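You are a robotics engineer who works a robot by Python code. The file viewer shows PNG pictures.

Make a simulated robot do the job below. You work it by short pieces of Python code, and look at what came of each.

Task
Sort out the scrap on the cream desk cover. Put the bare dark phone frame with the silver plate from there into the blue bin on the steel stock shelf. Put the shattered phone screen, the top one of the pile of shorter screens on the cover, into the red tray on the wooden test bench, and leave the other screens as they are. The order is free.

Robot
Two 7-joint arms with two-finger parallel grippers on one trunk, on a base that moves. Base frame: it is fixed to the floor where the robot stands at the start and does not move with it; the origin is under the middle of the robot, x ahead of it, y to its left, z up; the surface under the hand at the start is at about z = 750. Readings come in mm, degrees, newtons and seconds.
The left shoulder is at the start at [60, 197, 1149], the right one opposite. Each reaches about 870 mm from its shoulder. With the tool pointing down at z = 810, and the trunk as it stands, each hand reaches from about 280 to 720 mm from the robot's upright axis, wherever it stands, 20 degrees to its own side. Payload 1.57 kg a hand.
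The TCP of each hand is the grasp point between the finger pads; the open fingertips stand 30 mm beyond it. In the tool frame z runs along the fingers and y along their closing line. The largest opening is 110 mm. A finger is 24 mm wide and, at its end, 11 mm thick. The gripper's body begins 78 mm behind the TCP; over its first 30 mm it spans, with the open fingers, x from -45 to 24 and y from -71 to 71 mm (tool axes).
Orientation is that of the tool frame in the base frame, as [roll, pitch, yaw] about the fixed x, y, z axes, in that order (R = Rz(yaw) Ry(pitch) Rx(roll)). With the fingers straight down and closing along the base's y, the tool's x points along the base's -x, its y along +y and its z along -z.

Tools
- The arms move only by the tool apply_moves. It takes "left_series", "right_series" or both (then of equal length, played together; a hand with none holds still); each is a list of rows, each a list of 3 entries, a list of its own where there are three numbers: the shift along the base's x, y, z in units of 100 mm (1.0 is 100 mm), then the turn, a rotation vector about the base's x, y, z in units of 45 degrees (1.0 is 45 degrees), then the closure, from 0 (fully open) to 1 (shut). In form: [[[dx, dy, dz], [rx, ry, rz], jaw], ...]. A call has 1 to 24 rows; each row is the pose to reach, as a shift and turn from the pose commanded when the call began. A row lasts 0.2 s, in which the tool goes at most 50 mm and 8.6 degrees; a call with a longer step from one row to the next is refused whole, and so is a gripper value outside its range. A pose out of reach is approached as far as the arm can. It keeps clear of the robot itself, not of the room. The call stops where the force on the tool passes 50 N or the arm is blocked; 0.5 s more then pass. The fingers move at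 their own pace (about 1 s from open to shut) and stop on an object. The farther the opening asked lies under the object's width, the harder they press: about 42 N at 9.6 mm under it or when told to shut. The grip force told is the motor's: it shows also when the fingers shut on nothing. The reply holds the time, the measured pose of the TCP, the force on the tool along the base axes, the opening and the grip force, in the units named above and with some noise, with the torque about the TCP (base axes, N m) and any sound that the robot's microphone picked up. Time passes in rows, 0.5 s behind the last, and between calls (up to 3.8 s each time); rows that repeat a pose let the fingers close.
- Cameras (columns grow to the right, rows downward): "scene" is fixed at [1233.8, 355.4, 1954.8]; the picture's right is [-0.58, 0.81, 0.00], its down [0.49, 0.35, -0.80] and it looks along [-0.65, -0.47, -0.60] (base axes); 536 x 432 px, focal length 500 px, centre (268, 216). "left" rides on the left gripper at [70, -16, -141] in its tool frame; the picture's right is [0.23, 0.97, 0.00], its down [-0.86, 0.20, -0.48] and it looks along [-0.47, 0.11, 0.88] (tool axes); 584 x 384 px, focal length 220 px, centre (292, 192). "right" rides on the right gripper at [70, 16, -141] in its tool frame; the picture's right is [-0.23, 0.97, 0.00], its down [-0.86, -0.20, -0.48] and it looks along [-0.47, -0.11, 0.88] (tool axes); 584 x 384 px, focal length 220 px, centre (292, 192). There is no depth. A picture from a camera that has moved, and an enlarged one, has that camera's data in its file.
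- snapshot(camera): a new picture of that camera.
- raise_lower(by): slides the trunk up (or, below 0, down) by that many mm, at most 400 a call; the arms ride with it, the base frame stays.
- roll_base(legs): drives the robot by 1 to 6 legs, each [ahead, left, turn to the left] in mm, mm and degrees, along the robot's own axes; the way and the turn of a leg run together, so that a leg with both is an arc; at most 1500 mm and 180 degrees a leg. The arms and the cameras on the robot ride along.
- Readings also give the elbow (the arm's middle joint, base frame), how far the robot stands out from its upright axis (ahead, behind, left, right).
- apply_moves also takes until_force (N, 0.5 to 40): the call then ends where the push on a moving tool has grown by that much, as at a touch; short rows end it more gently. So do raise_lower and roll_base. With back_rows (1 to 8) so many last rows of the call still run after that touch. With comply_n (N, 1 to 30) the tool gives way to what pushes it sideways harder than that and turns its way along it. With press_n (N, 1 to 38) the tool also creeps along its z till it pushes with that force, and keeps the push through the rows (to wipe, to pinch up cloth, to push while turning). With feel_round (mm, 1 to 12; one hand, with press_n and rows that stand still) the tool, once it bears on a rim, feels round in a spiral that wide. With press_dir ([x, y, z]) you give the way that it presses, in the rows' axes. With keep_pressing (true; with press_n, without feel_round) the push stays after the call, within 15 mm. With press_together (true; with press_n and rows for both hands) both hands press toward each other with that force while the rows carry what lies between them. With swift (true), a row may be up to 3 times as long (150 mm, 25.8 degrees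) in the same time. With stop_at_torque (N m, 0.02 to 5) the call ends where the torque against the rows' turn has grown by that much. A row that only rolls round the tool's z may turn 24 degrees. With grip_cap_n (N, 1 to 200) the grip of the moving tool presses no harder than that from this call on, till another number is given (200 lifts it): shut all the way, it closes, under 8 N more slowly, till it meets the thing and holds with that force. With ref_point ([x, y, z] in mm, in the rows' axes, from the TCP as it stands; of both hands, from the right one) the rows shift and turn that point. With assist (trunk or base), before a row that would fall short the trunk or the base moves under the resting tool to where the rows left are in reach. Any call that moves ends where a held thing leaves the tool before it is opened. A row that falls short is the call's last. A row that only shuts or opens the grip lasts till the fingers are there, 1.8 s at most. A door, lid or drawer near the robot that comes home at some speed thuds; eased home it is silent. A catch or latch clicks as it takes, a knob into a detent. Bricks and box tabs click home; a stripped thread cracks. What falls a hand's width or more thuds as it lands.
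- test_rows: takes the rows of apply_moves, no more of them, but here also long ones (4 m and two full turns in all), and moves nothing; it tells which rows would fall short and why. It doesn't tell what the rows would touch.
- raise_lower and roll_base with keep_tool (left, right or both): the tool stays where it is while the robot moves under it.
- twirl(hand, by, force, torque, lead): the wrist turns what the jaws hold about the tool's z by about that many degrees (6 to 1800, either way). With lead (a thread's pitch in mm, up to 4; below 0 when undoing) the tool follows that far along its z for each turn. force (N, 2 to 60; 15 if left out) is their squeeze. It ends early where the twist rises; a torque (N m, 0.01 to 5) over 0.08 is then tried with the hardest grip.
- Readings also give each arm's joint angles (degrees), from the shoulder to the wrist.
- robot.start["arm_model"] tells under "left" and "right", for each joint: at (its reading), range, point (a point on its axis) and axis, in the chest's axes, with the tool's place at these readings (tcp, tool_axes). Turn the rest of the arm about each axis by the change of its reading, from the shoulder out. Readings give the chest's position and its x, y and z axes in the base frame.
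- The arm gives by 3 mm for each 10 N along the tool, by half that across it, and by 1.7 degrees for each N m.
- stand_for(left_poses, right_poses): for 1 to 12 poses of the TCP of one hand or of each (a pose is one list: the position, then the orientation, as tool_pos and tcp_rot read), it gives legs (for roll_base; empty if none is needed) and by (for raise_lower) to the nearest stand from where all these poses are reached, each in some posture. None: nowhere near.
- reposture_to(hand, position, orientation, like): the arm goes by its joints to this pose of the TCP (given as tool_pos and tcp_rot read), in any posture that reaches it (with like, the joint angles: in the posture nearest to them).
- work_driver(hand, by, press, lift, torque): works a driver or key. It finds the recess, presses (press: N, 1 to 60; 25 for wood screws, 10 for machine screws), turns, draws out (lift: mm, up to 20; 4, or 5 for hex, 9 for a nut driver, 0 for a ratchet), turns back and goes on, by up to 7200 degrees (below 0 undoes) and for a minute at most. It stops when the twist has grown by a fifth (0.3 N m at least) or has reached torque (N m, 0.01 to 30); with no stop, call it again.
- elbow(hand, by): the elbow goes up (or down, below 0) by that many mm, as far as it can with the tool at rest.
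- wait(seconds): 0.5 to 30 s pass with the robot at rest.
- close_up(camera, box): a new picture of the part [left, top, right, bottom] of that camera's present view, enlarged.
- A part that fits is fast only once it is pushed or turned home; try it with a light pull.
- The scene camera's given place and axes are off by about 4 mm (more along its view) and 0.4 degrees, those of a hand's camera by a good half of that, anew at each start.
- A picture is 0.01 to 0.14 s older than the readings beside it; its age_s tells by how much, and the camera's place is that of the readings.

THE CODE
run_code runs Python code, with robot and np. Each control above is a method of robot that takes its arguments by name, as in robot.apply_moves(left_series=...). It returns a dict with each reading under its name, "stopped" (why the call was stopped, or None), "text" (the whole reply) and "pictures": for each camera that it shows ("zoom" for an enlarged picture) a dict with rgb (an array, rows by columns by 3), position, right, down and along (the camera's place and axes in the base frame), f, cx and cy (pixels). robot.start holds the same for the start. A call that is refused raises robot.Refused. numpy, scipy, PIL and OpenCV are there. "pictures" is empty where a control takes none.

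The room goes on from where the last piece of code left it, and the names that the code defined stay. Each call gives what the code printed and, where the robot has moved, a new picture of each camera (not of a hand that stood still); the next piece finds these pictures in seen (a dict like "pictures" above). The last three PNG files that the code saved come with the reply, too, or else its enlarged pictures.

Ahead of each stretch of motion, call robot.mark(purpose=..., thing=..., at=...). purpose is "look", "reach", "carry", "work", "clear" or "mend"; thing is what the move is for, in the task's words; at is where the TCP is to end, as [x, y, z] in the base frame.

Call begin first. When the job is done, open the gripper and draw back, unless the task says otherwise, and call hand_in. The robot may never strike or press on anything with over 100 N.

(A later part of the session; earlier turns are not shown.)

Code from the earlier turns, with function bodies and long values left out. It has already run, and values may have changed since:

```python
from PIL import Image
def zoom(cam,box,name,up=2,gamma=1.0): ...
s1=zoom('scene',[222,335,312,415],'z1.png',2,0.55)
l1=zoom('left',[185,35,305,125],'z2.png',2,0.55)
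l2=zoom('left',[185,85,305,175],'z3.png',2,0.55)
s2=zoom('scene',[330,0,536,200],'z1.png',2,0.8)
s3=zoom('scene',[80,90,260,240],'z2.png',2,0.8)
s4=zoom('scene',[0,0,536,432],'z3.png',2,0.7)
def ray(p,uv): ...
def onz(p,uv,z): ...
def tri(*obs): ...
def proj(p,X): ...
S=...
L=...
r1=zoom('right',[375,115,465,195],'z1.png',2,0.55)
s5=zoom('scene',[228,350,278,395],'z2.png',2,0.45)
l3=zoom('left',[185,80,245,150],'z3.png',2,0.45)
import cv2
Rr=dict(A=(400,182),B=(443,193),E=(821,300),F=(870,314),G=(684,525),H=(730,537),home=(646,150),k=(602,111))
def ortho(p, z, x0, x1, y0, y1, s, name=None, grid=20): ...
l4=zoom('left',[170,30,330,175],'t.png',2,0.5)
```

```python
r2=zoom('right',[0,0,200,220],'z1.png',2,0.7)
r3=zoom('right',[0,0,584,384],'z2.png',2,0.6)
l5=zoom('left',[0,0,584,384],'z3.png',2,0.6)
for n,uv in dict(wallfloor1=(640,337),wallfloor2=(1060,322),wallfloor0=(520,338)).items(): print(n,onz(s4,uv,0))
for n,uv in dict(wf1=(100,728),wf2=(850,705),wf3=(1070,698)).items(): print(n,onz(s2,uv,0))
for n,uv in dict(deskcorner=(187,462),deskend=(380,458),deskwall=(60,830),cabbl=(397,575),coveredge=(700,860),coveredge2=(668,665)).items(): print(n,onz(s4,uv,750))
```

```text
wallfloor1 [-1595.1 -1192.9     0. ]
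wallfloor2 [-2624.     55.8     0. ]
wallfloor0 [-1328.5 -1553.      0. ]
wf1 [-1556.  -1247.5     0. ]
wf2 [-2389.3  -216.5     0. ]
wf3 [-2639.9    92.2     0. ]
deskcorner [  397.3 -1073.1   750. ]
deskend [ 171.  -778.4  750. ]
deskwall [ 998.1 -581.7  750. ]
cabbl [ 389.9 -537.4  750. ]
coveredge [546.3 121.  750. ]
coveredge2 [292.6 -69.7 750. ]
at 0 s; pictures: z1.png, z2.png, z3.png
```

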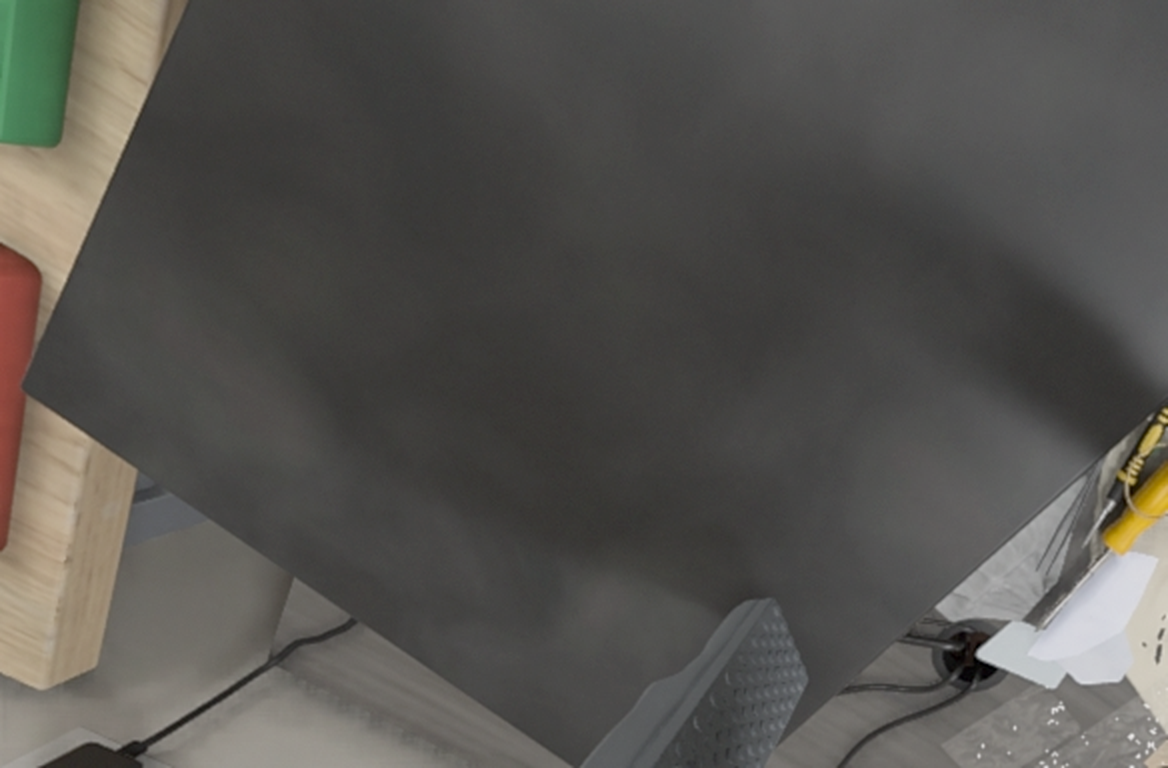

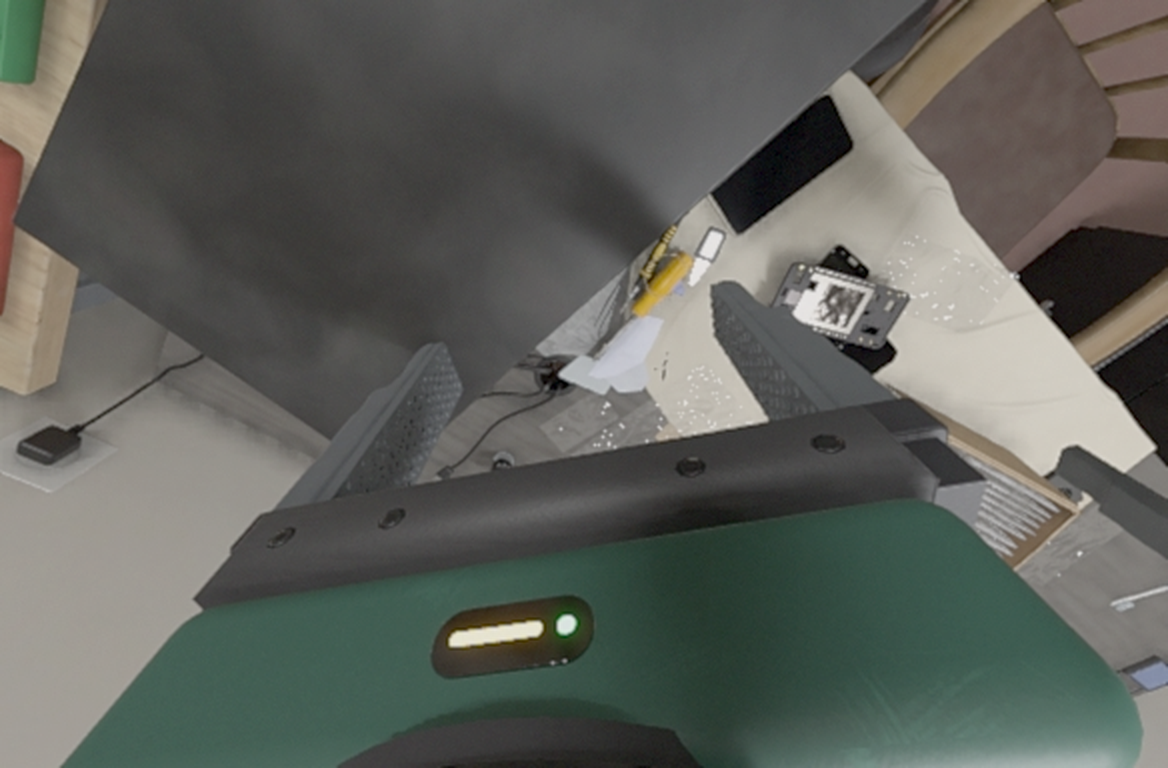

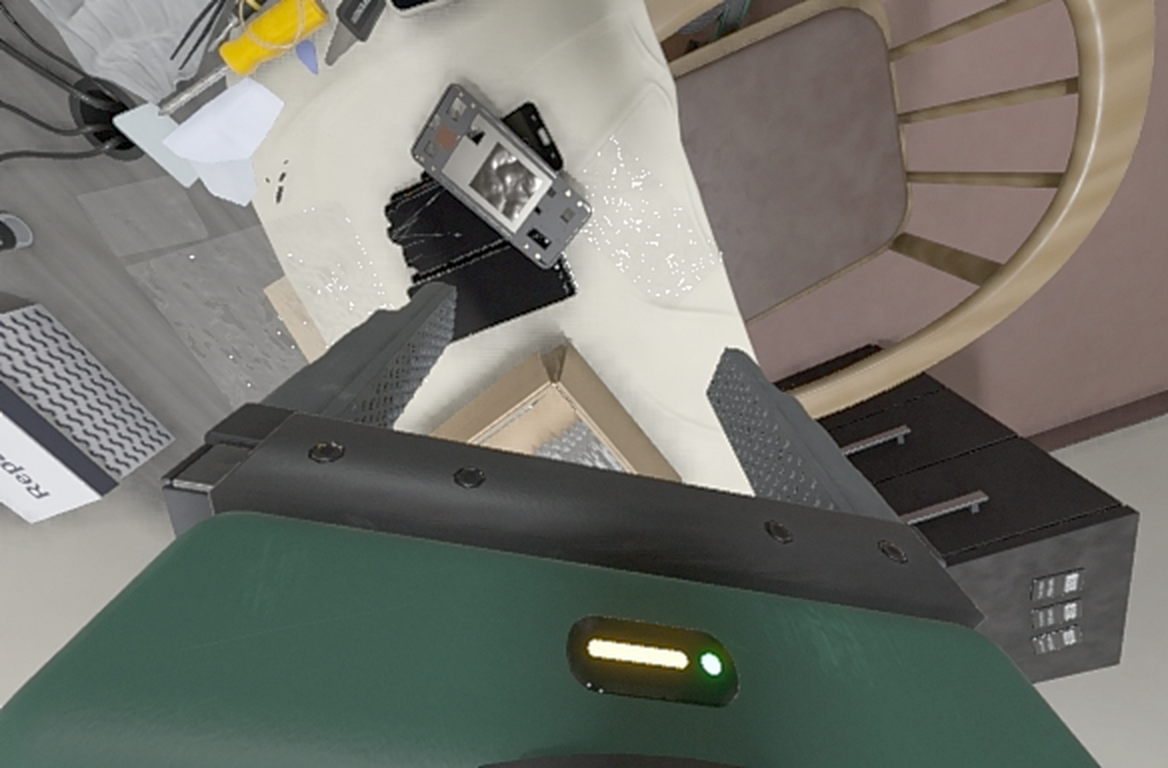

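```python
th=np.radians(39.0)
ea=np.array([np.cos(th),np.sin(th),0]);eb=np.array([-np.sin(th),np.cos(th),0]);ez=np.array([0,0,1.])
def room(X): return np.array([X@ea,X@eb,X[2]])
def base(a,b,z): return a*ea+b*eb+z*ez
def T(n,*o):
    x,e=tri(*o);print(n,x,'room',room(x),e);return x
T('bench corner top',(s3,(80,637)),(r2,(45,688)))
T('bench corner bot',(s3,(89,680)),(r2,(98,668)))
T('cab back left',(s3,(716,435)),(r2,(22,386)))
T('red near right bottom',(s3,(540,592)),(r2,(40,272)))
T('green bottom left',(s3,(638,587)),(r2,(58,146)))
T('box corner',(s4,(548,808)),(l5,(554,383)))
T('plug',(s4,(165,402)),(r3,(48,444)))
for z in (1080,1100,1120):
    print(z,[room(onz(s4,uv,z)) for uv in [(379,399),(402,332),(622,344),(618,412)]])
print('cab base',room(onz(s4,(397,575),750)))
for z in (820,850,880):
    print(z,'tray rim',[room(onz(s3,uv,z+30)) for uv in [(241,572),(268,478),(555,469),(543,563)]],'bench far',room(onz(s4,(485,119),z)),room(onz(s4,(287,121),z)),room(onz(s4,(494,290),z)))
print('shelf leg',room(onz(s4,(945,360),0)), 'bin', room(onz(s4,(582,298),300)))
s6=zoom('scene',[340,60,440,140],'z1.png',2,0.7)
s7=zoom('scene',[330,270,536,432],'z2.png',2,0.6)
s8=zoom('scene',[420,100,536,260],'z3.png',2,0.6)
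```

```text
bench corner top [  354.1 -1108.6   853.1] room [ -422.5 -1084.4   853.1] [1.1 1.1]
bench corner bot [  356.3 -1107.6   820.1] room [ -420.1 -1085.1   820.1] [0.6 0.6]
cab back left [ 222.1 -637.1 1112.7] room [-228.3 -634.9 1112.7] [1.6 1.6]
red near right bottom [ 142.4 -893.3  859.6] room [-451.5 -783.8  859.6] [0.9 0.9]
green bottom left [  97.7 -844.3  857.1] room [-455.5 -717.6  857.1] [0.4 0.4]
box corner [653.  -41.4 852.9] room [ 481.4 -443.1  852.9] [0.9 0.9]
plug [  407.  -1075.9   894. ] room [ -360.8 -1092.2   894. ] [1.8 1.8]
1080 [array([ -81.4, -665.4, 1080. ]), array([-277.1, -639.8, 1080. ]), array([-217.2, -274.9, 1080. ]), array([ -26. , -305.5, 1080. ])]
1100 [array([ -52.5, -661.6, 1100. ]), array([-243.7, -636.6, 1100. ]), array([-185.2, -280. , 1100. ]), array([   1.6, -309.9, 1100. ])]
1120 [array([ -23.6, -657.9, 1120. ]), array([-210.4, -633.4, 1120. ]), array([-153.2, -285.2, 1120. ]), array([  29.3, -314.4, 1120. ])]
cab base [ -35.2 -663.1  750. ]
820 tray rim [array([-501.4, -993.7,  850. ]), array([-623.8, -996.1,  850. ]), array([-623.9, -790.1,  850. ]), array([-500.3, -787. ,  850. ])] bench far [-2034.2  -475.8   820. ] [-2053.6 -1115.8   820. ] [-887.9 -475.8  820. ]
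850 tray rim [array([-455.6, -980.3,  880. ]), array([-574.7, -982.6,  880. ]), array([-574.9, -782.2,  880. ]), array([-454.6, -779.2,  880. ])] bench far [-1949.2  -476.4   850. ] [-1968.  -1099.6   850. ] [-833.1 -476.5  850. ]
880 tray rim [array([-409.9, -966.9,  910. ]), array([-525.7, -969.1,  910. ]), array([-525.8, -774.3,  910. ]), array([-408.9, -771.4,  910. ])] bench far [-1864.1  -477.1   880. ] [-1882.5 -1083.3   880. ] [-778.4 -477.1  880. ]
shelf leg [-1767.8  1152.6     0. ] bin [-1763.7  -170.8   300. ]
at 0 s; pictures: z1.png, z2.png, z3.png
```

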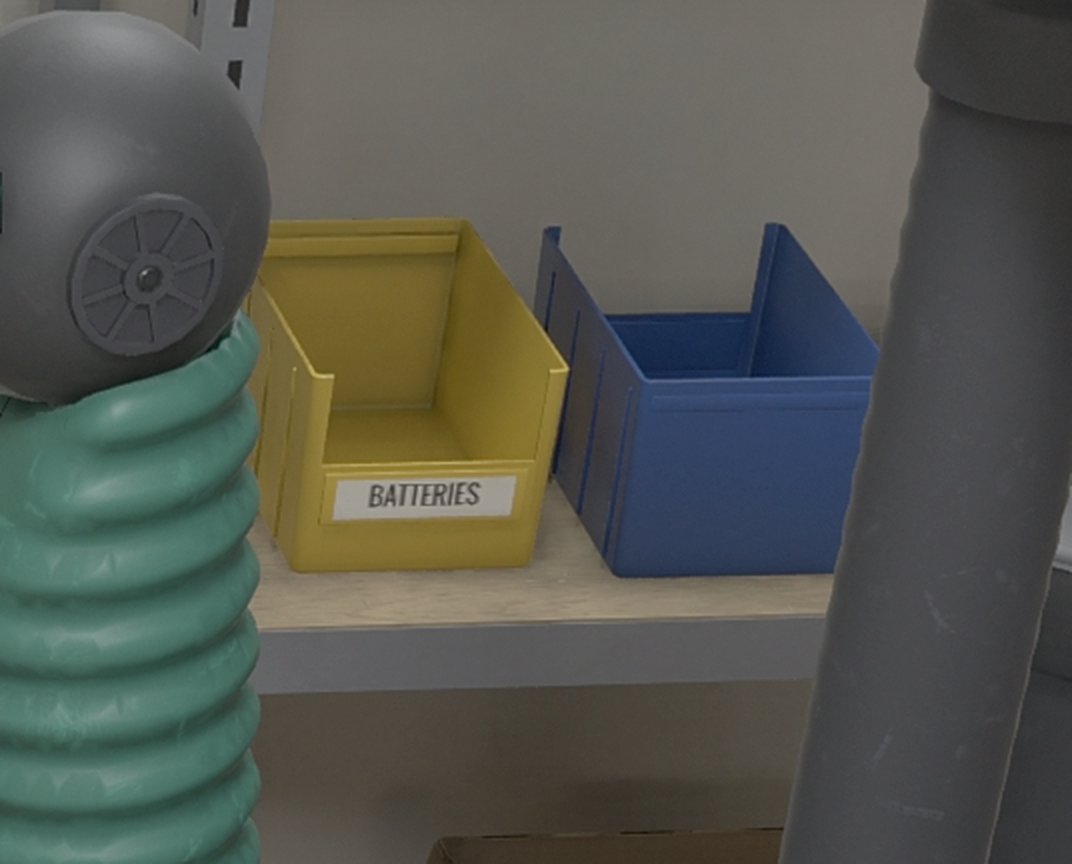

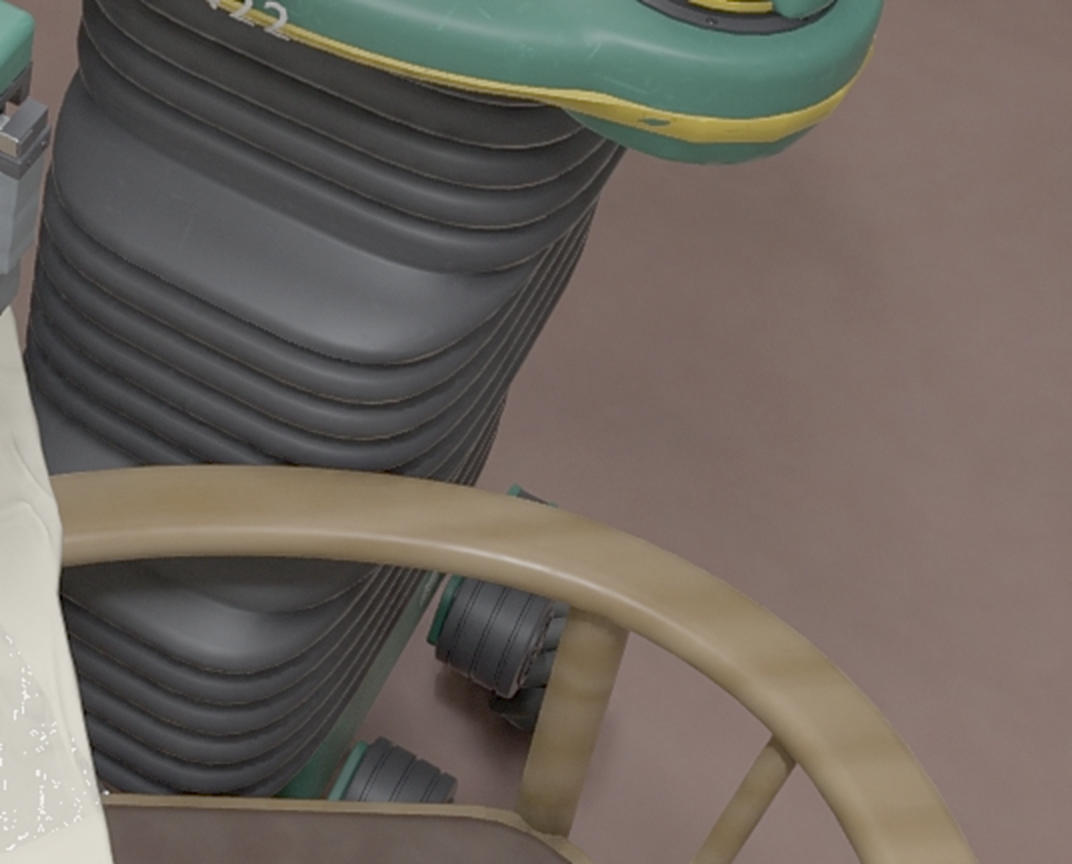

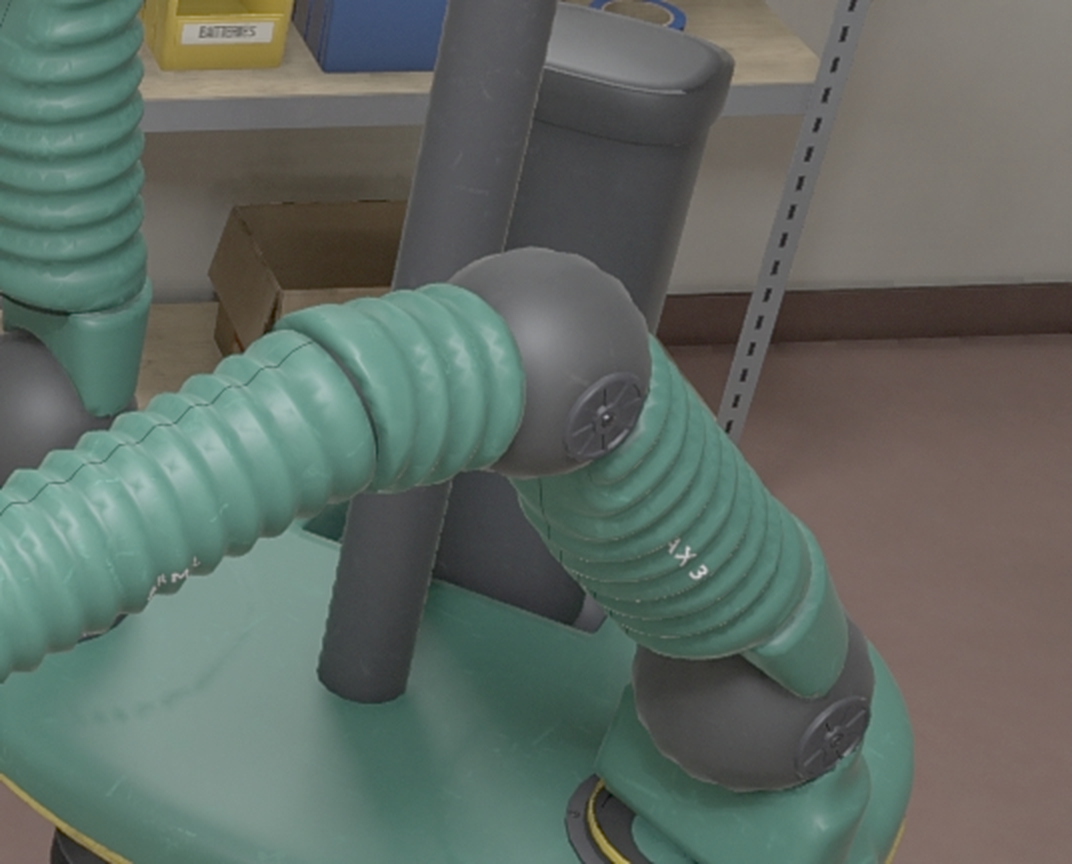

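```python
def ona(p,uv,a):
    o,d=ray(p,uv); return o+d*(a-o@ea)/(d@ea)
for ab in (-1940,-1980):
    P=ona(s2,(785,392),ab);z=P[2]
    F=onz(s2,(868,497),z);af=room(F)[0]
    print('back',room(P),'front',room(F),'front-left',room(onz(s2,(330,512),z)))
    print('upper board top front',room(ona(s2,(350,159),af)),'lower edge',room(ona(s2,(347,190),af)),room(ona(s2,(965,178),af)))
    Bn=onz(s6,(618,577),z);an=room(Bn)[0]
    Bt=ona(s6,(643,380),an);zt=Bt[2]
    print('bin front-left bottom',room(Bn),'top',room(Bt),'rear L',room(onz(s6,(545,230),zt)),'rear R',room(onz(s6,(780,224),zt)))
    print('yellow',[room(onz(s6,uv,zt)) for uv in [(314,376),(568,368),(463,218)]])
print('chair', [room(onz(s4,uv,z)) for z in (700,) for uv in [(685,715),(830,718),(950,770),(1030,860)]])
print('chair L', [room(onz(l5,uv,z)) for z in (700,) for uv in [(660,30),(1150,50),(1100,240),(950,360),(820,415)]])
print('head',room(onz(s4,(935,55),1600)))
```

```text
back [-1940.   1047.9   608. ] front [-1566.1  1023.1   608. ] front-left [-1563.8   248.1   608. ]
upper board top front [-1566.1   217.3  1096.7] lower edge [-1566.1   218.2  1057.6] [-1566.1  1030.2  1057.6]
bin front-left bottom [-1620.4   469.1   608. ] top [-1620.4   464.5   728.4] rear L [-1841.    465.6   728.4] rear R [-1841.9   608.2   728.4]
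yellow [array([-1636.8,   280.6,   728.4]), array([-1639.4,   426.6,   728.4]), array([-1862.4,   421.3,   728.4])]
back [-1980.   1067.8   590.8] front [-1601.3  1042.6   590.8] front-left [-1599.    257.7   590.8]
upper board top front [-1601.3   226.5  1085.8] lower edge [-1601.3   227.4  1046.1] [-1601.3  1049.8  1046.1]
bin front-left bottom [-1656.3   481.6   590.8] top [-1656.3   476.8   712.7] rear L [-1879.7   478.    712.7] rear R [-1880.6   622.4   712.7]
yellow [array([-1672.9,   290.6,   712.7]), array([-1675.5,   438.5,   712.7]), array([-1901.4,   433.1,   712.7])]
chair [array([ 239.5, -217.6,  700. ]), array([257.9,   0.7, 700. ]), array([357.3, 146.8, 700. ]), array([498.4, 199.5, 700. ])]
chair L [array([ 254.5, -218.1,  700. ]), array([477.9, 206.8, 700. ]), array([661.6, 174.7, 700. ]), array([751.4,   4.2, 700. ]), array([ 763.4, -170.4,  700. ])]
head [ -10.1   46.6 1600. ]
at 0 s; pictures: none, as the robot has not moved
```

```python
def rortho(p,z,a0,a1,b0,b1,s,name=None,grid=10):
    q=dict(p)
    for k in ('position','right','down','along'): q[k]=room(np.array(p[k]))
    return ortho(q,z,a0,a1,b0,b1,s,name,grid)
print(room(tri((s5,(662,407)),(l3,(760,415)))[0]),room(tri((s5,(338,413)),(l3,(540,523)))[0]),room(tri((s5,(420,345)),(l3,(557,438)))[0]),room(tri((s5,(712,220)),(l3,(698,218)))[0]))
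A=rortho(s5,774,270,380,-565,-460,7);B=rortho(l3,774,270,380,-565,-460,7)
Image.fromarray(np.hstack([A,B])).save('z1.png')
s9=zoom('scene',[270,235,350,335],'z2.png',2,0.6)
s10=zoom('scene',[200,115,275,210],'z3.png',2,0.6)
```

```text
[ 327.9 -472.1  774. ] [ 326.3 -519.3  774.4] [ 315.2 -507.3  774.3] [ 295.  -463.4  773.2]
at 0 s; pictures: z1.png, z2.png, z3.png
```

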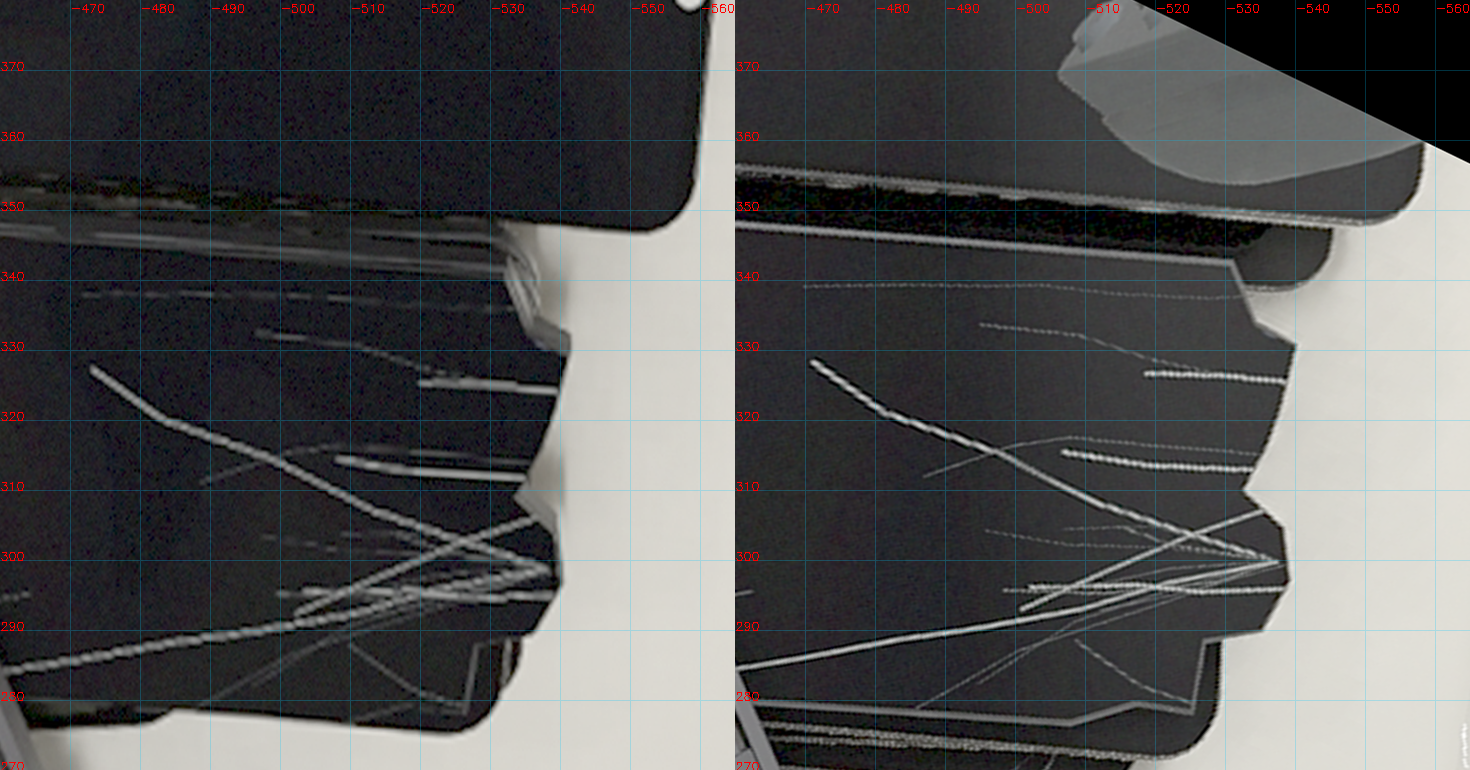

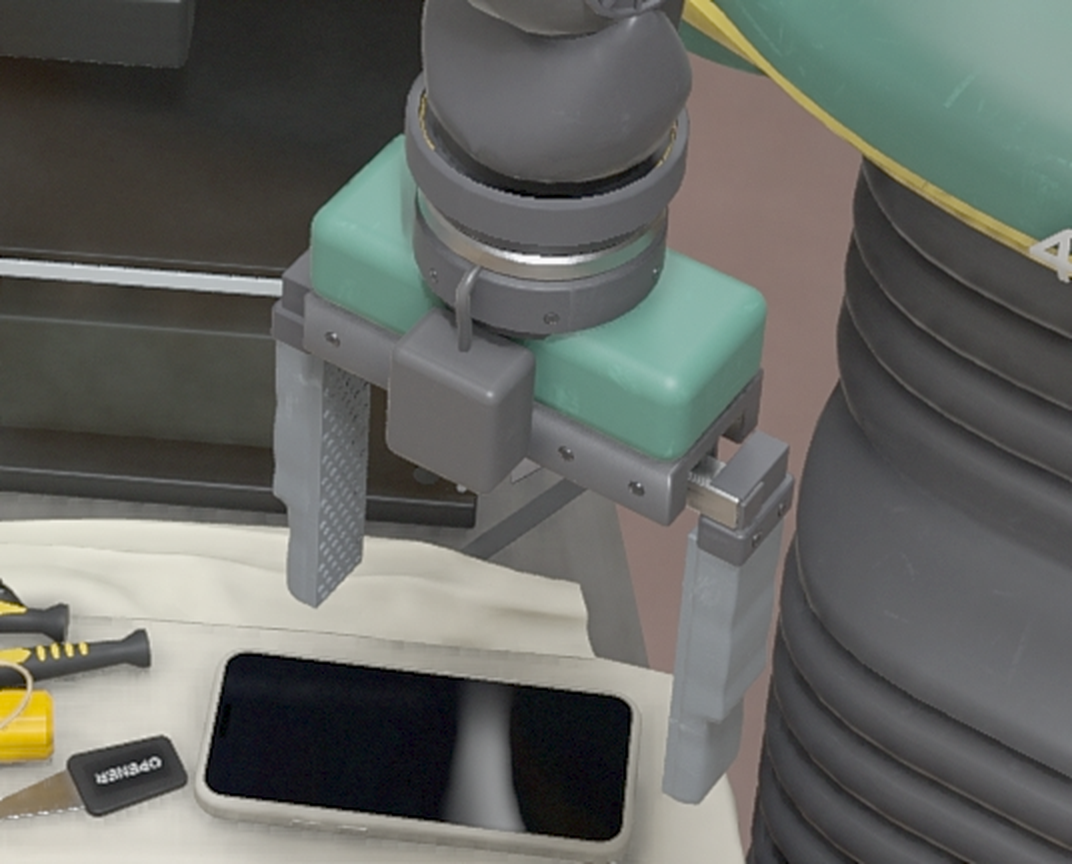

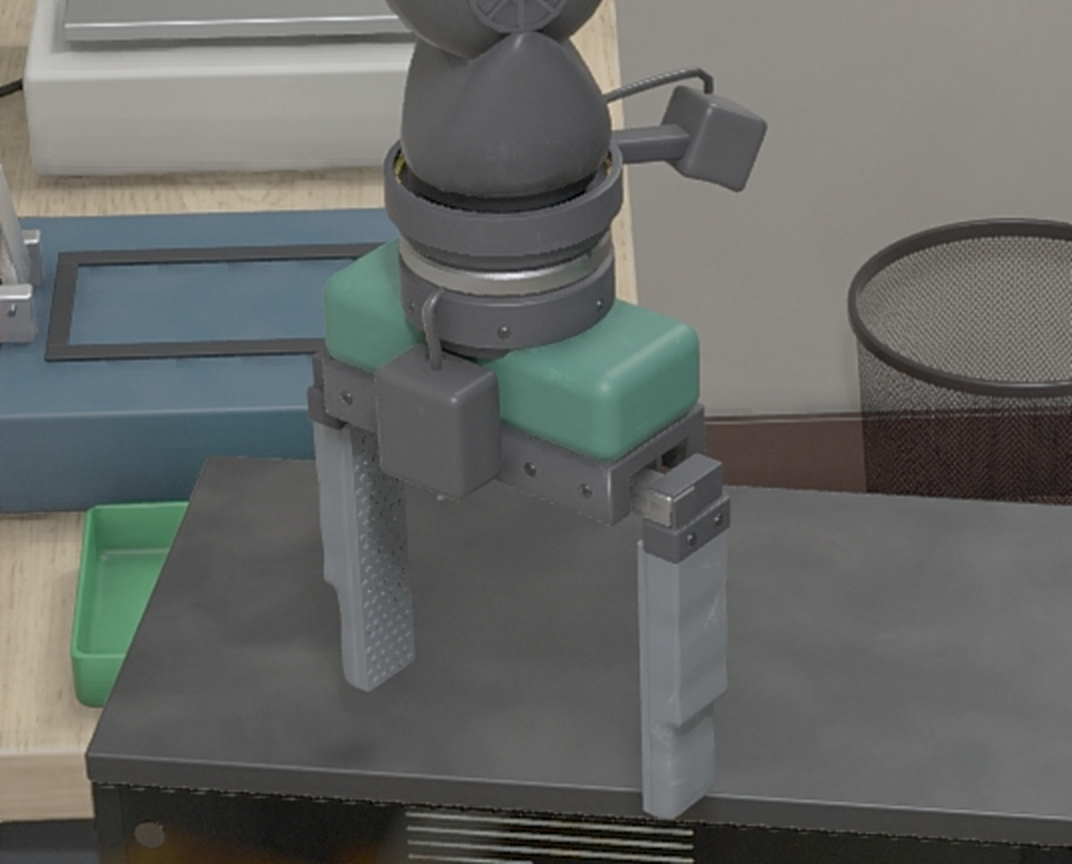

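```python
from scipy.spatial.transform import Rotation as Ro
st=dict(robot.start)
def Rdown(yaw): return Ro.from_euler('z',yaw,degrees=True)*Ro.from_euler('xyz',[180,0,180],degrees=True)
def pose(h): return np.array(st[h+'_tool_pos'],float),Ro.from_euler('xyz',st[h+'_tcp_rot'],degrees=True)
jaw={'left':0.0,'right':0.0}
def J(gap): return float(np.clip(1-gap/110,0,1))
def bez(P,t):
    P=[np.array(p,float) for p in P]
    while len(P)>1: P=[(1-t)*P[i]+t*P[i+1] for i in range(len(P)-1)]
    return P[0]
def prof(n,ramp=0.3):
    t=(np.arange(n)+.5)/n; v=np.minimum(1,np.minimum(t,1-t)/ramp); s=np.cumsum(v); return s/s[-1]
def path(h,pts,R=None,j=None,n=12,rfrac=1.0):
    p0,R0=pose(h)
    C=np.array([bez([p0]+list(pts),t) for t in np.linspace(0,1,300)])
    d=np.r_[0,np.cumsum(np.linalg.norm(np.diff(C,axis=0),axis=1))]
    rv=np.zeros(3) if R is None else np.degrees((R*R0.inv()).as_rotvec())
    j=jaw[h] if j is None else j
    rows=[]
    for s in prof(n):
        p=np.array([np.interp(s*d[-1],d,C[:,k]) for k in range(3)])
        q=min(1,s/rfrac)
        rows.append([((p-p0)/100).tolist(),(rv*q/45).tolist(),float(jaw[h]+(j-jaw[h])*q)])
    return rows
def upd(r,show=True):
    st.update({k:v for k,v in r.items() if k!='pictures'})
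    if show: print(r['text'])
    return r
def go(left=None,right=None,show=True,**kw):
    a={}
    if left is not None: a['left_series']=left
    if right is not None: a['right_series']=right
    r=robot.apply_moves(**a,**kw)
    if left is not None: jaw['left']=left[-1][2]
    if right is not None: jaw['right']=right[-1][2]
    return upd(r,show)
print('wheels',onz(s7,(395,770),130),onz(s7,(490,630),130),onz(s7,(520,715),20))
print('teal',room(onz(s3,(585,467),855)),room(ona(s3,(580,400),-585)),room(ona(s3,(527,103),-600)))
rr=path('right',[base(200,-450,1185),(494,-126,1130),(494,-126,880)],Rdown(62.2),J(96),16,0.9)
ll=path('left',[(470,95,1090)],Rdown(-56),J(96),10);ll+= [ll[-1]]*6
for r in rr: print(room(pose('right')[0]+100*np.array(r[0])))
print(robot.test_rows(left_series=ll,right_series=rr)['text'])
```

```text
wheels [  2.4 149.2 130. ] [-157.5  161.8  130. ] [-178.7  200.8   20. ]
teal [-617.2 -767.3  855. ] [-585.  -760.2  929.5] [-600.  -772.8 1146.3]
[  -4.6 -519.  1171.3]
[   9.2 -514.3 1172.1]
[  32.4 -506.4 1172.9]
[  64.8 -495.3 1172.8]
[ 106.4 -480.9 1169.8]
[ 150.  -465.6 1161.8]
[ 191.8 -450.7 1146.5]
[ 229.3 -437.1 1121.8]
[ 259.2 -426.  1087.5]
[ 280.2 -418.2 1046.3]
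[ 293.4 -413.1 1001.6]
[ 300.5 -410.4  958.2]
[ 303.4 -409.3  924. ]
[ 304.4 -408.9  899.6]
[ 304.6 -408.8  884.9]
[ 304.6 -408.8  880. ]
every row is in reach
at 0 s; pictures: scene
```

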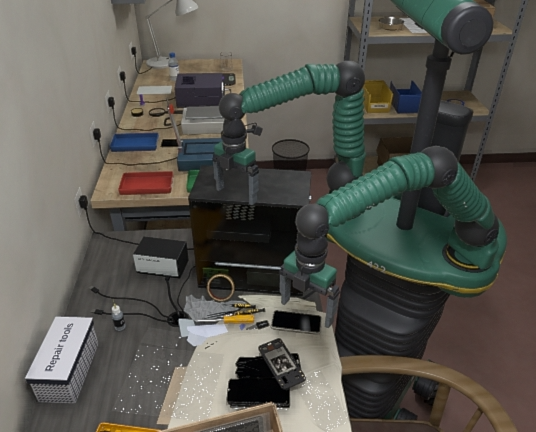

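```python
robot.mark(purpose='reach',thing='bare dark phone frame with the silver plate',at=[494,-126,808])
r=go(ll,rr)
r4=zoom('right',[170,40,450,230],'z1.png',2,0.55)
c=proj(r['pictures']['left'],(520,-140,776));print(c)
l6=zoom('left',[int(c[0]-60),int(c[1]-45),int(c[0]+60),int(c[1]+45)],'z2.png',2,0.5)
```

```text
time_s: 4.4
left_tool_pos: [467.4, 97.2, 1093.0]
left_tcp_rot: [180.0, 0.2, 124.0]
left_ft_force: [-0.1, 0.2, 0.6]
left_wrist_torque: [0.0, 0.01, -0.01]
left_finger_gap: 95.9
left_grip_force: 0.0
left_joint angles: [-6.0, 16.5, 9.6, 98.9, -3.0, 64.5, -39.6]
left_elbow: [180.4, 176.7, 1433.6]
right_tool_pos: [491.6, -125.2, 882.6]
right_tcp_rot: [179.9, 0.0, -117.8]
right_ft_force: [0.6, -0.3, 0.0]
right_wrist_torque: [0.02, -0.03, 0.0]
right_finger_gap: 95.1
right_grip_force: 0.1
right_joint angles: [0.8, 41.5, 13.2, 104.4, -15.2, 35.8, -40.7]
right_elbow: [291.5, -193.4, 1356.9]
left joints allow a turn about the tool's z of: [140.0, -220.0]
right joints allow a turn about the tool's z of: [160.0, -170.0]
trunk travel left (down, up): [-644.0, 346.0]
robot x, y, heading: [1.9, 2.1, 0.0]
stands out: [554.0, 324.0, 300.0, 288.0]
chest position: [2.0, 0.1, 1148.6]
chest axes: [[1.0, 0.0, -0.0021], [0.0, 1.0, 0.0001], [0.0021, -0.0001, 1.0]]
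Traceback (most recent call last):
  File "code11", line 5, in <module>
    c=proj(r['pictures']['left'],(520,-140,776));print(c)
           ~~~~~~~~~~~~~^^^^^^^^
KeyError: 'left'
at 4 s; pictures: scene, right, left, z1.png
```

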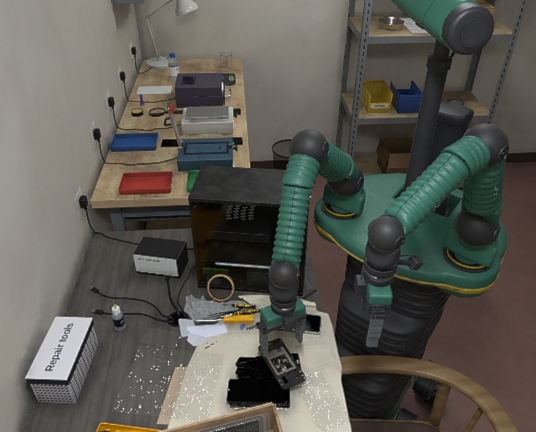

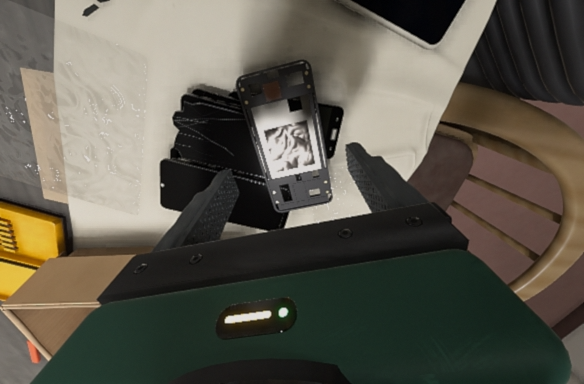

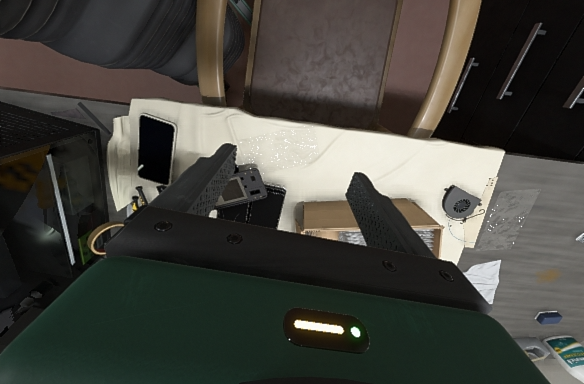

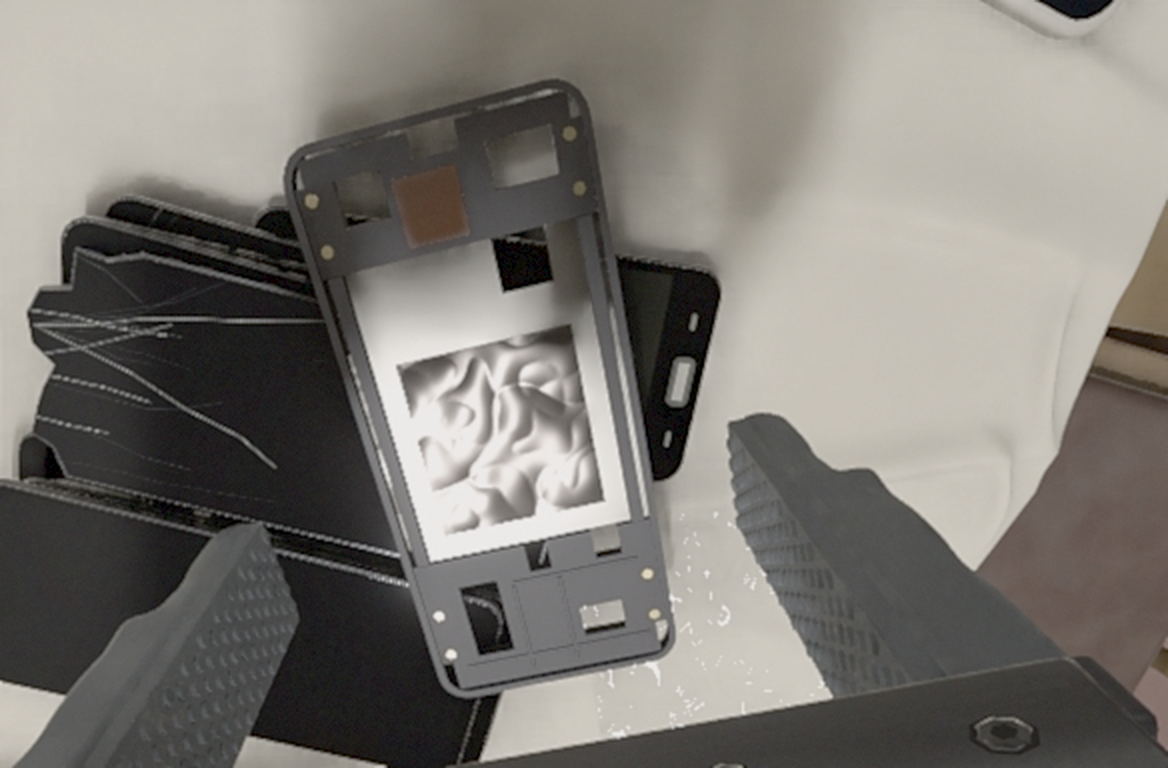

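```python
R4=dict(A=(569,133),B=(579,188),C=(311,201),D=(327,252),E=(647,573),F=(654,614),G=(439,616),H=(451,654),home=(680,381),k=(693,322),crk=(275,466))
P={}
for k in R4:
    o=[(r4,R4[k]),L[k],(s1,S[k])]+([(r1,Rr[k])] if k in Rr else [])
    print(k,'RL',*tri((r4,R4[k]),L[k]),'RR',*(tri((r4,R4[k]),(r1,Rr[k])) if k in Rr else ''),'all',*tri(*o))
p,R=pose('right')
for sy in (-1,1):
    for sx in (-12,12): print(sy,sx,proj(r4,p+R.apply([sx,sy*95.1/2,30])))
for uv in [(290,210),(345,370),(435,665),(592,115),(632,350),(675,615),(420,113),(560,678)]:
    print(uv,R.inv().apply(onz(r4,uv,782)-p))
l6=zoom('left',[205,150,305,230],'z2.png',2,0.5)
s11=zoom('scene',[80,40,330,240],'z3.png',2,0.7)
```

```text
A RL [ 432.3 -170.   782.5] [0.6 0.6] RR [ 432.5 -170.9  787.5] [1. 1.] all [ 433.9 -170.2  781.3] [2.3 1.  2.6 1.7]
B RL [ 437.9 -159.2  782.2] [0.7 0.7] RR [ 438.  -160.2  786.9] [0.9 0.9] all [ 439.5 -159.5  781. ] [2.3 0.9 2.7 1.5]
C RL [ 490.3 -200.7  779.2] [0.6 0.6] RR all [ 490.7 -201.5  778.1] [1.2 0.3 1.3]
D RL [ 495.7 -189.8  779.7] [0.5 0.5] RR all [ 496.3 -190.7  778.2] [1.2 0.3 1.4]
E RL [487.8 -63.8 781.9] [0.3 0.3] RR [486.  -69.1 791.6] [0.7 0.7] all [489.4 -64.7 781.9] [2.1 1.5 3.1 1.2]
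F RL [494.4 -51.4 782.5] [0.3 0.3] RR [492.2 -57.4 792.6] [0.7 0.7] all [496.1 -52.2 782.1] [2.1 1.5 3.2 1.2]
G RL [545.8 -93.8 780.8] [0.2 0.2] RR [543.9 -96.3 786.7] [1. 1.] all [546.7 -94.6 781.5] [1.6 1.2 2.6 1.1]
H RL [552.5 -81.1 780.6] [0.3 0.3] RR [550.1 -84.2 787.1] [1. 1.] all [553.3 -82.2 781.6] [1.7 1.2 2.7 1. ]
home RL [447.1 -96.8 757.4] [0.6 0.6] RR [446.8 -99.6 764.3] [0.8 0.8] all [448.8 -97.4 756.7] [2.4 1.2 3.3 1.3]
k RL [ 434.4 -108.6  758.9] [0.6 0.6] RR [ 434.4 -110.5  763.4] [0.9 0.9] all [ 436.  -109.   756.8] [2.5 1.1 3.2 1.3]
crk RL [ 551.4 -159.5  773.1] [0.5 0.5] RR all [ 551.4 -160.2  774. ] [1.2 0.6 1.6]
-1 -12 [304.2 625.3]
-1 12 [265.7 527.3]
1 -12 [735.5 535.7]
1 12 [722.3 426.2]
(290, 210) [ 66.7 -38.8 100.5]
(345, 370) [ 26.1 -37.7 100.5]
(435, 665) [-69.3 -38.9 100.5]
(592, 115) [ 70.1  38.1 100.7]
(632, 350) [ 13.9  38.4 100.7]
(675, 615) [-68.6  38.3 100.7]
(420, 113) [ 79.7  -1.6 100.6]
(560, 678) [-83.2  -1.  100.6]
at 4 s; pictures: z2.png, z3.png
```

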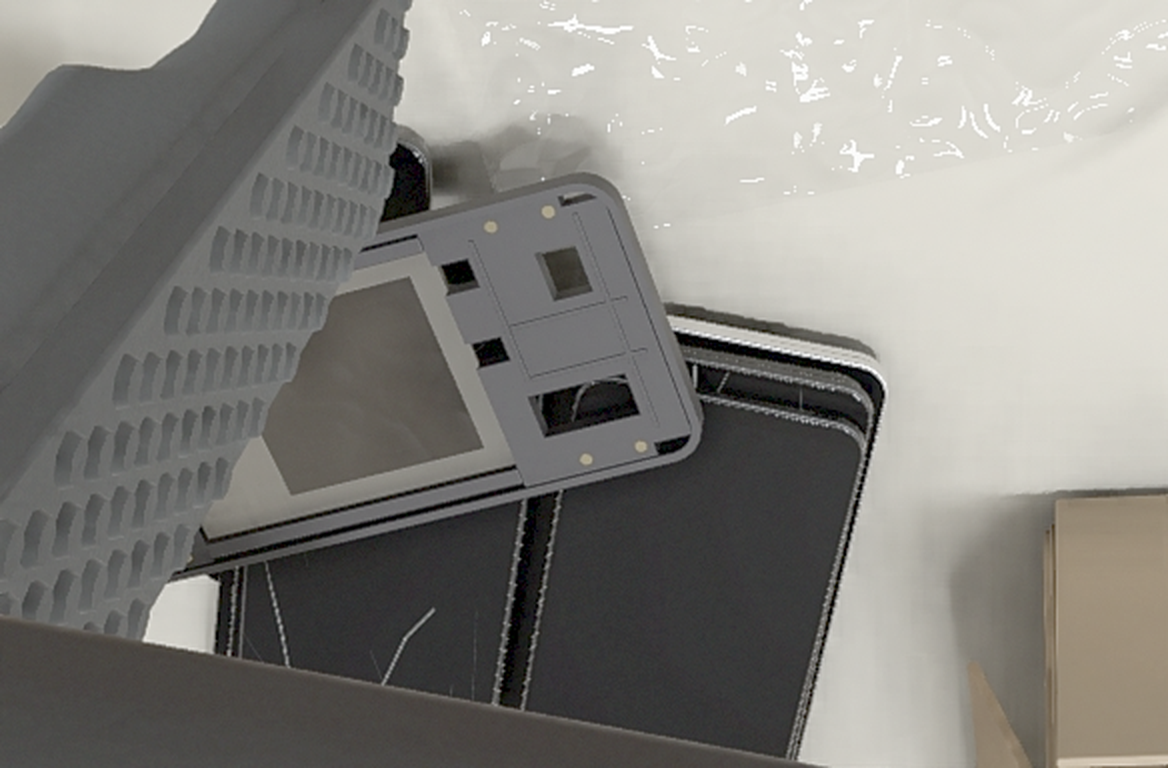

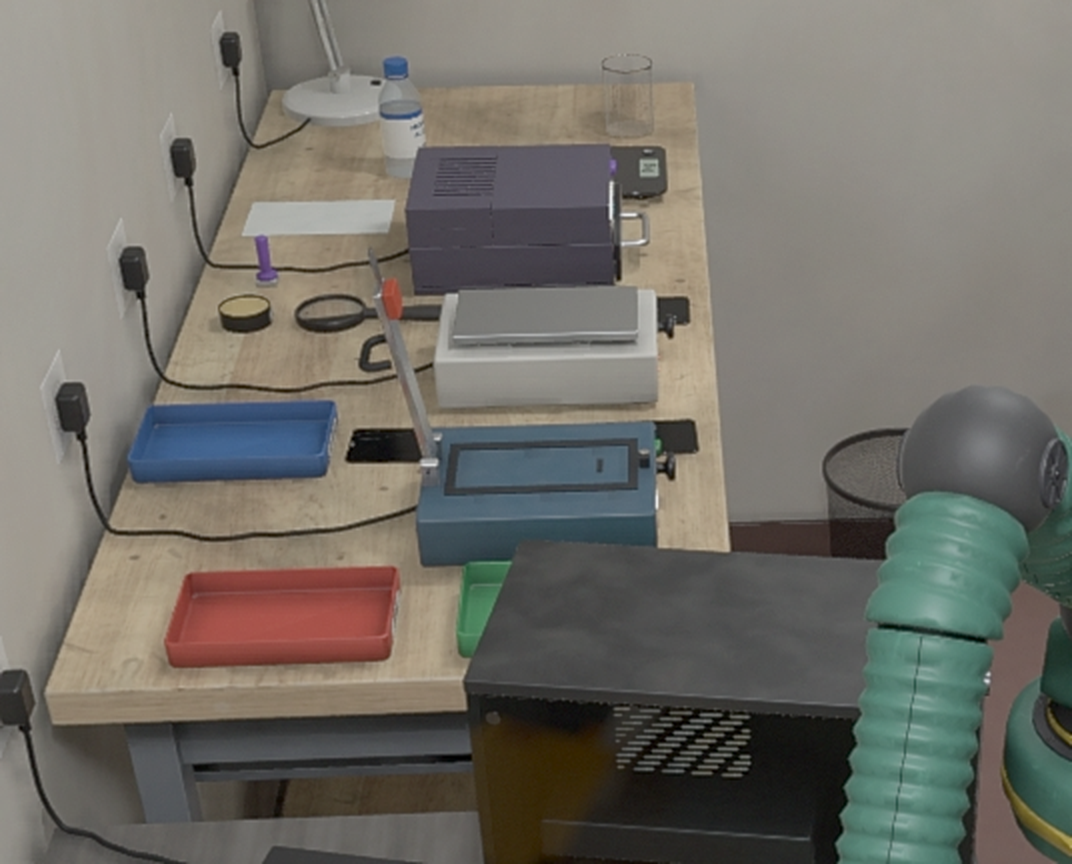

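```python
def brief(h):
    print({k:st.get(k) for k in ['stopped','time_s',h+'_tool_pos',h+'_tcp_rot',h+'_ft_force',h+'_wrist_torque',h+'_finger_gap',h+'_grip_force']})
robot.mark(purpose='reach',thing='bare dark phone frame with the silver plate',at=[492,-125,806])
r=go(right=path('right',[(492.2,-124.6,814)],Rdown(62.2),None,5),show=False);brief('right')
j=jaw['right']
rows=[[[0,0,-0.01*(i+1)],[0,0,0],j] for i in range(14)]
r=go(right=rows,until_force=2.0)
r5=zoom('right',[170,0,450,230],'z1.png',2,0.55)
s12=zoom('scene',[222,335,312,415],'z2.png',2,0.55)
```

```text
{'stopped': None, 'time_s': 5.8, 'right_tool_pos': [491.3, -123.4, 812.8], 'right_tcp_rot': [-179.6, -0.1, -117.8], 'right_ft_force': [0.0, -0.4, 0.3], 'right_wrist_torque': [-0.01, 0.01, 0.02], 'right_finger_gap': 95.1, 'right_grip_force': 0.1}
time_s: 7.6
left_tool_pos: [469.1, 96.3, 1092.2]
left_tcp_rot: [180.0, 0.2, 124.0]
left_ft_force: [-0.6, 0.4, 0.0]
left_wrist_torque: [-0.01, 0.01, 0.02]
left_finger_gap: 95.9
left_grip_force: 0.0
left_joint angles: [-6.0, 16.6, 9.6, 98.9, -3.0, 64.5, -39.6]
left_elbow: [181.0, 178.8, 1436.2]
right_tool_pos: [492.1, -123.3, 810.2]
right_tcp_rot: [-179.4, -0.1, -117.8]
right_ft_force: [1.3, -0.2, 1.8]
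right_wrist_torque: [-0.04, -0.06, 0.0]
right_finger_gap: 95.2
right_grip_force: 0.2
right_joint angles: [-2.3, 51.7, 9.6, 102.3, -17.7, 27.0, -38.1]
right_elbow: [323.0, -181.4, 1313.3]
right joints allow a turn about the tool's z of: [160.0, -170.0]
trunk travel left (down, up): [-644.0, 346.0]
robot x, y, heading: [1.9, 2.1, 0.0]
stands out: [554.0, 324.0, 300.0, 288.0]
chest position: [2.2, 0.2, 1148.6]
chest axes: [[1.0, 0.0, -0.0023], [0.0, 1.0, 0.0001], [0.0023, -0.0001, 1.0]]
stopped in row 6 (right hand): the force on the tool changed by as much as was asked; the commanded pose now lies on the row's line, as far along as the tool got
at 8 s; pictures: scene, right, z1.png, z2.png
```

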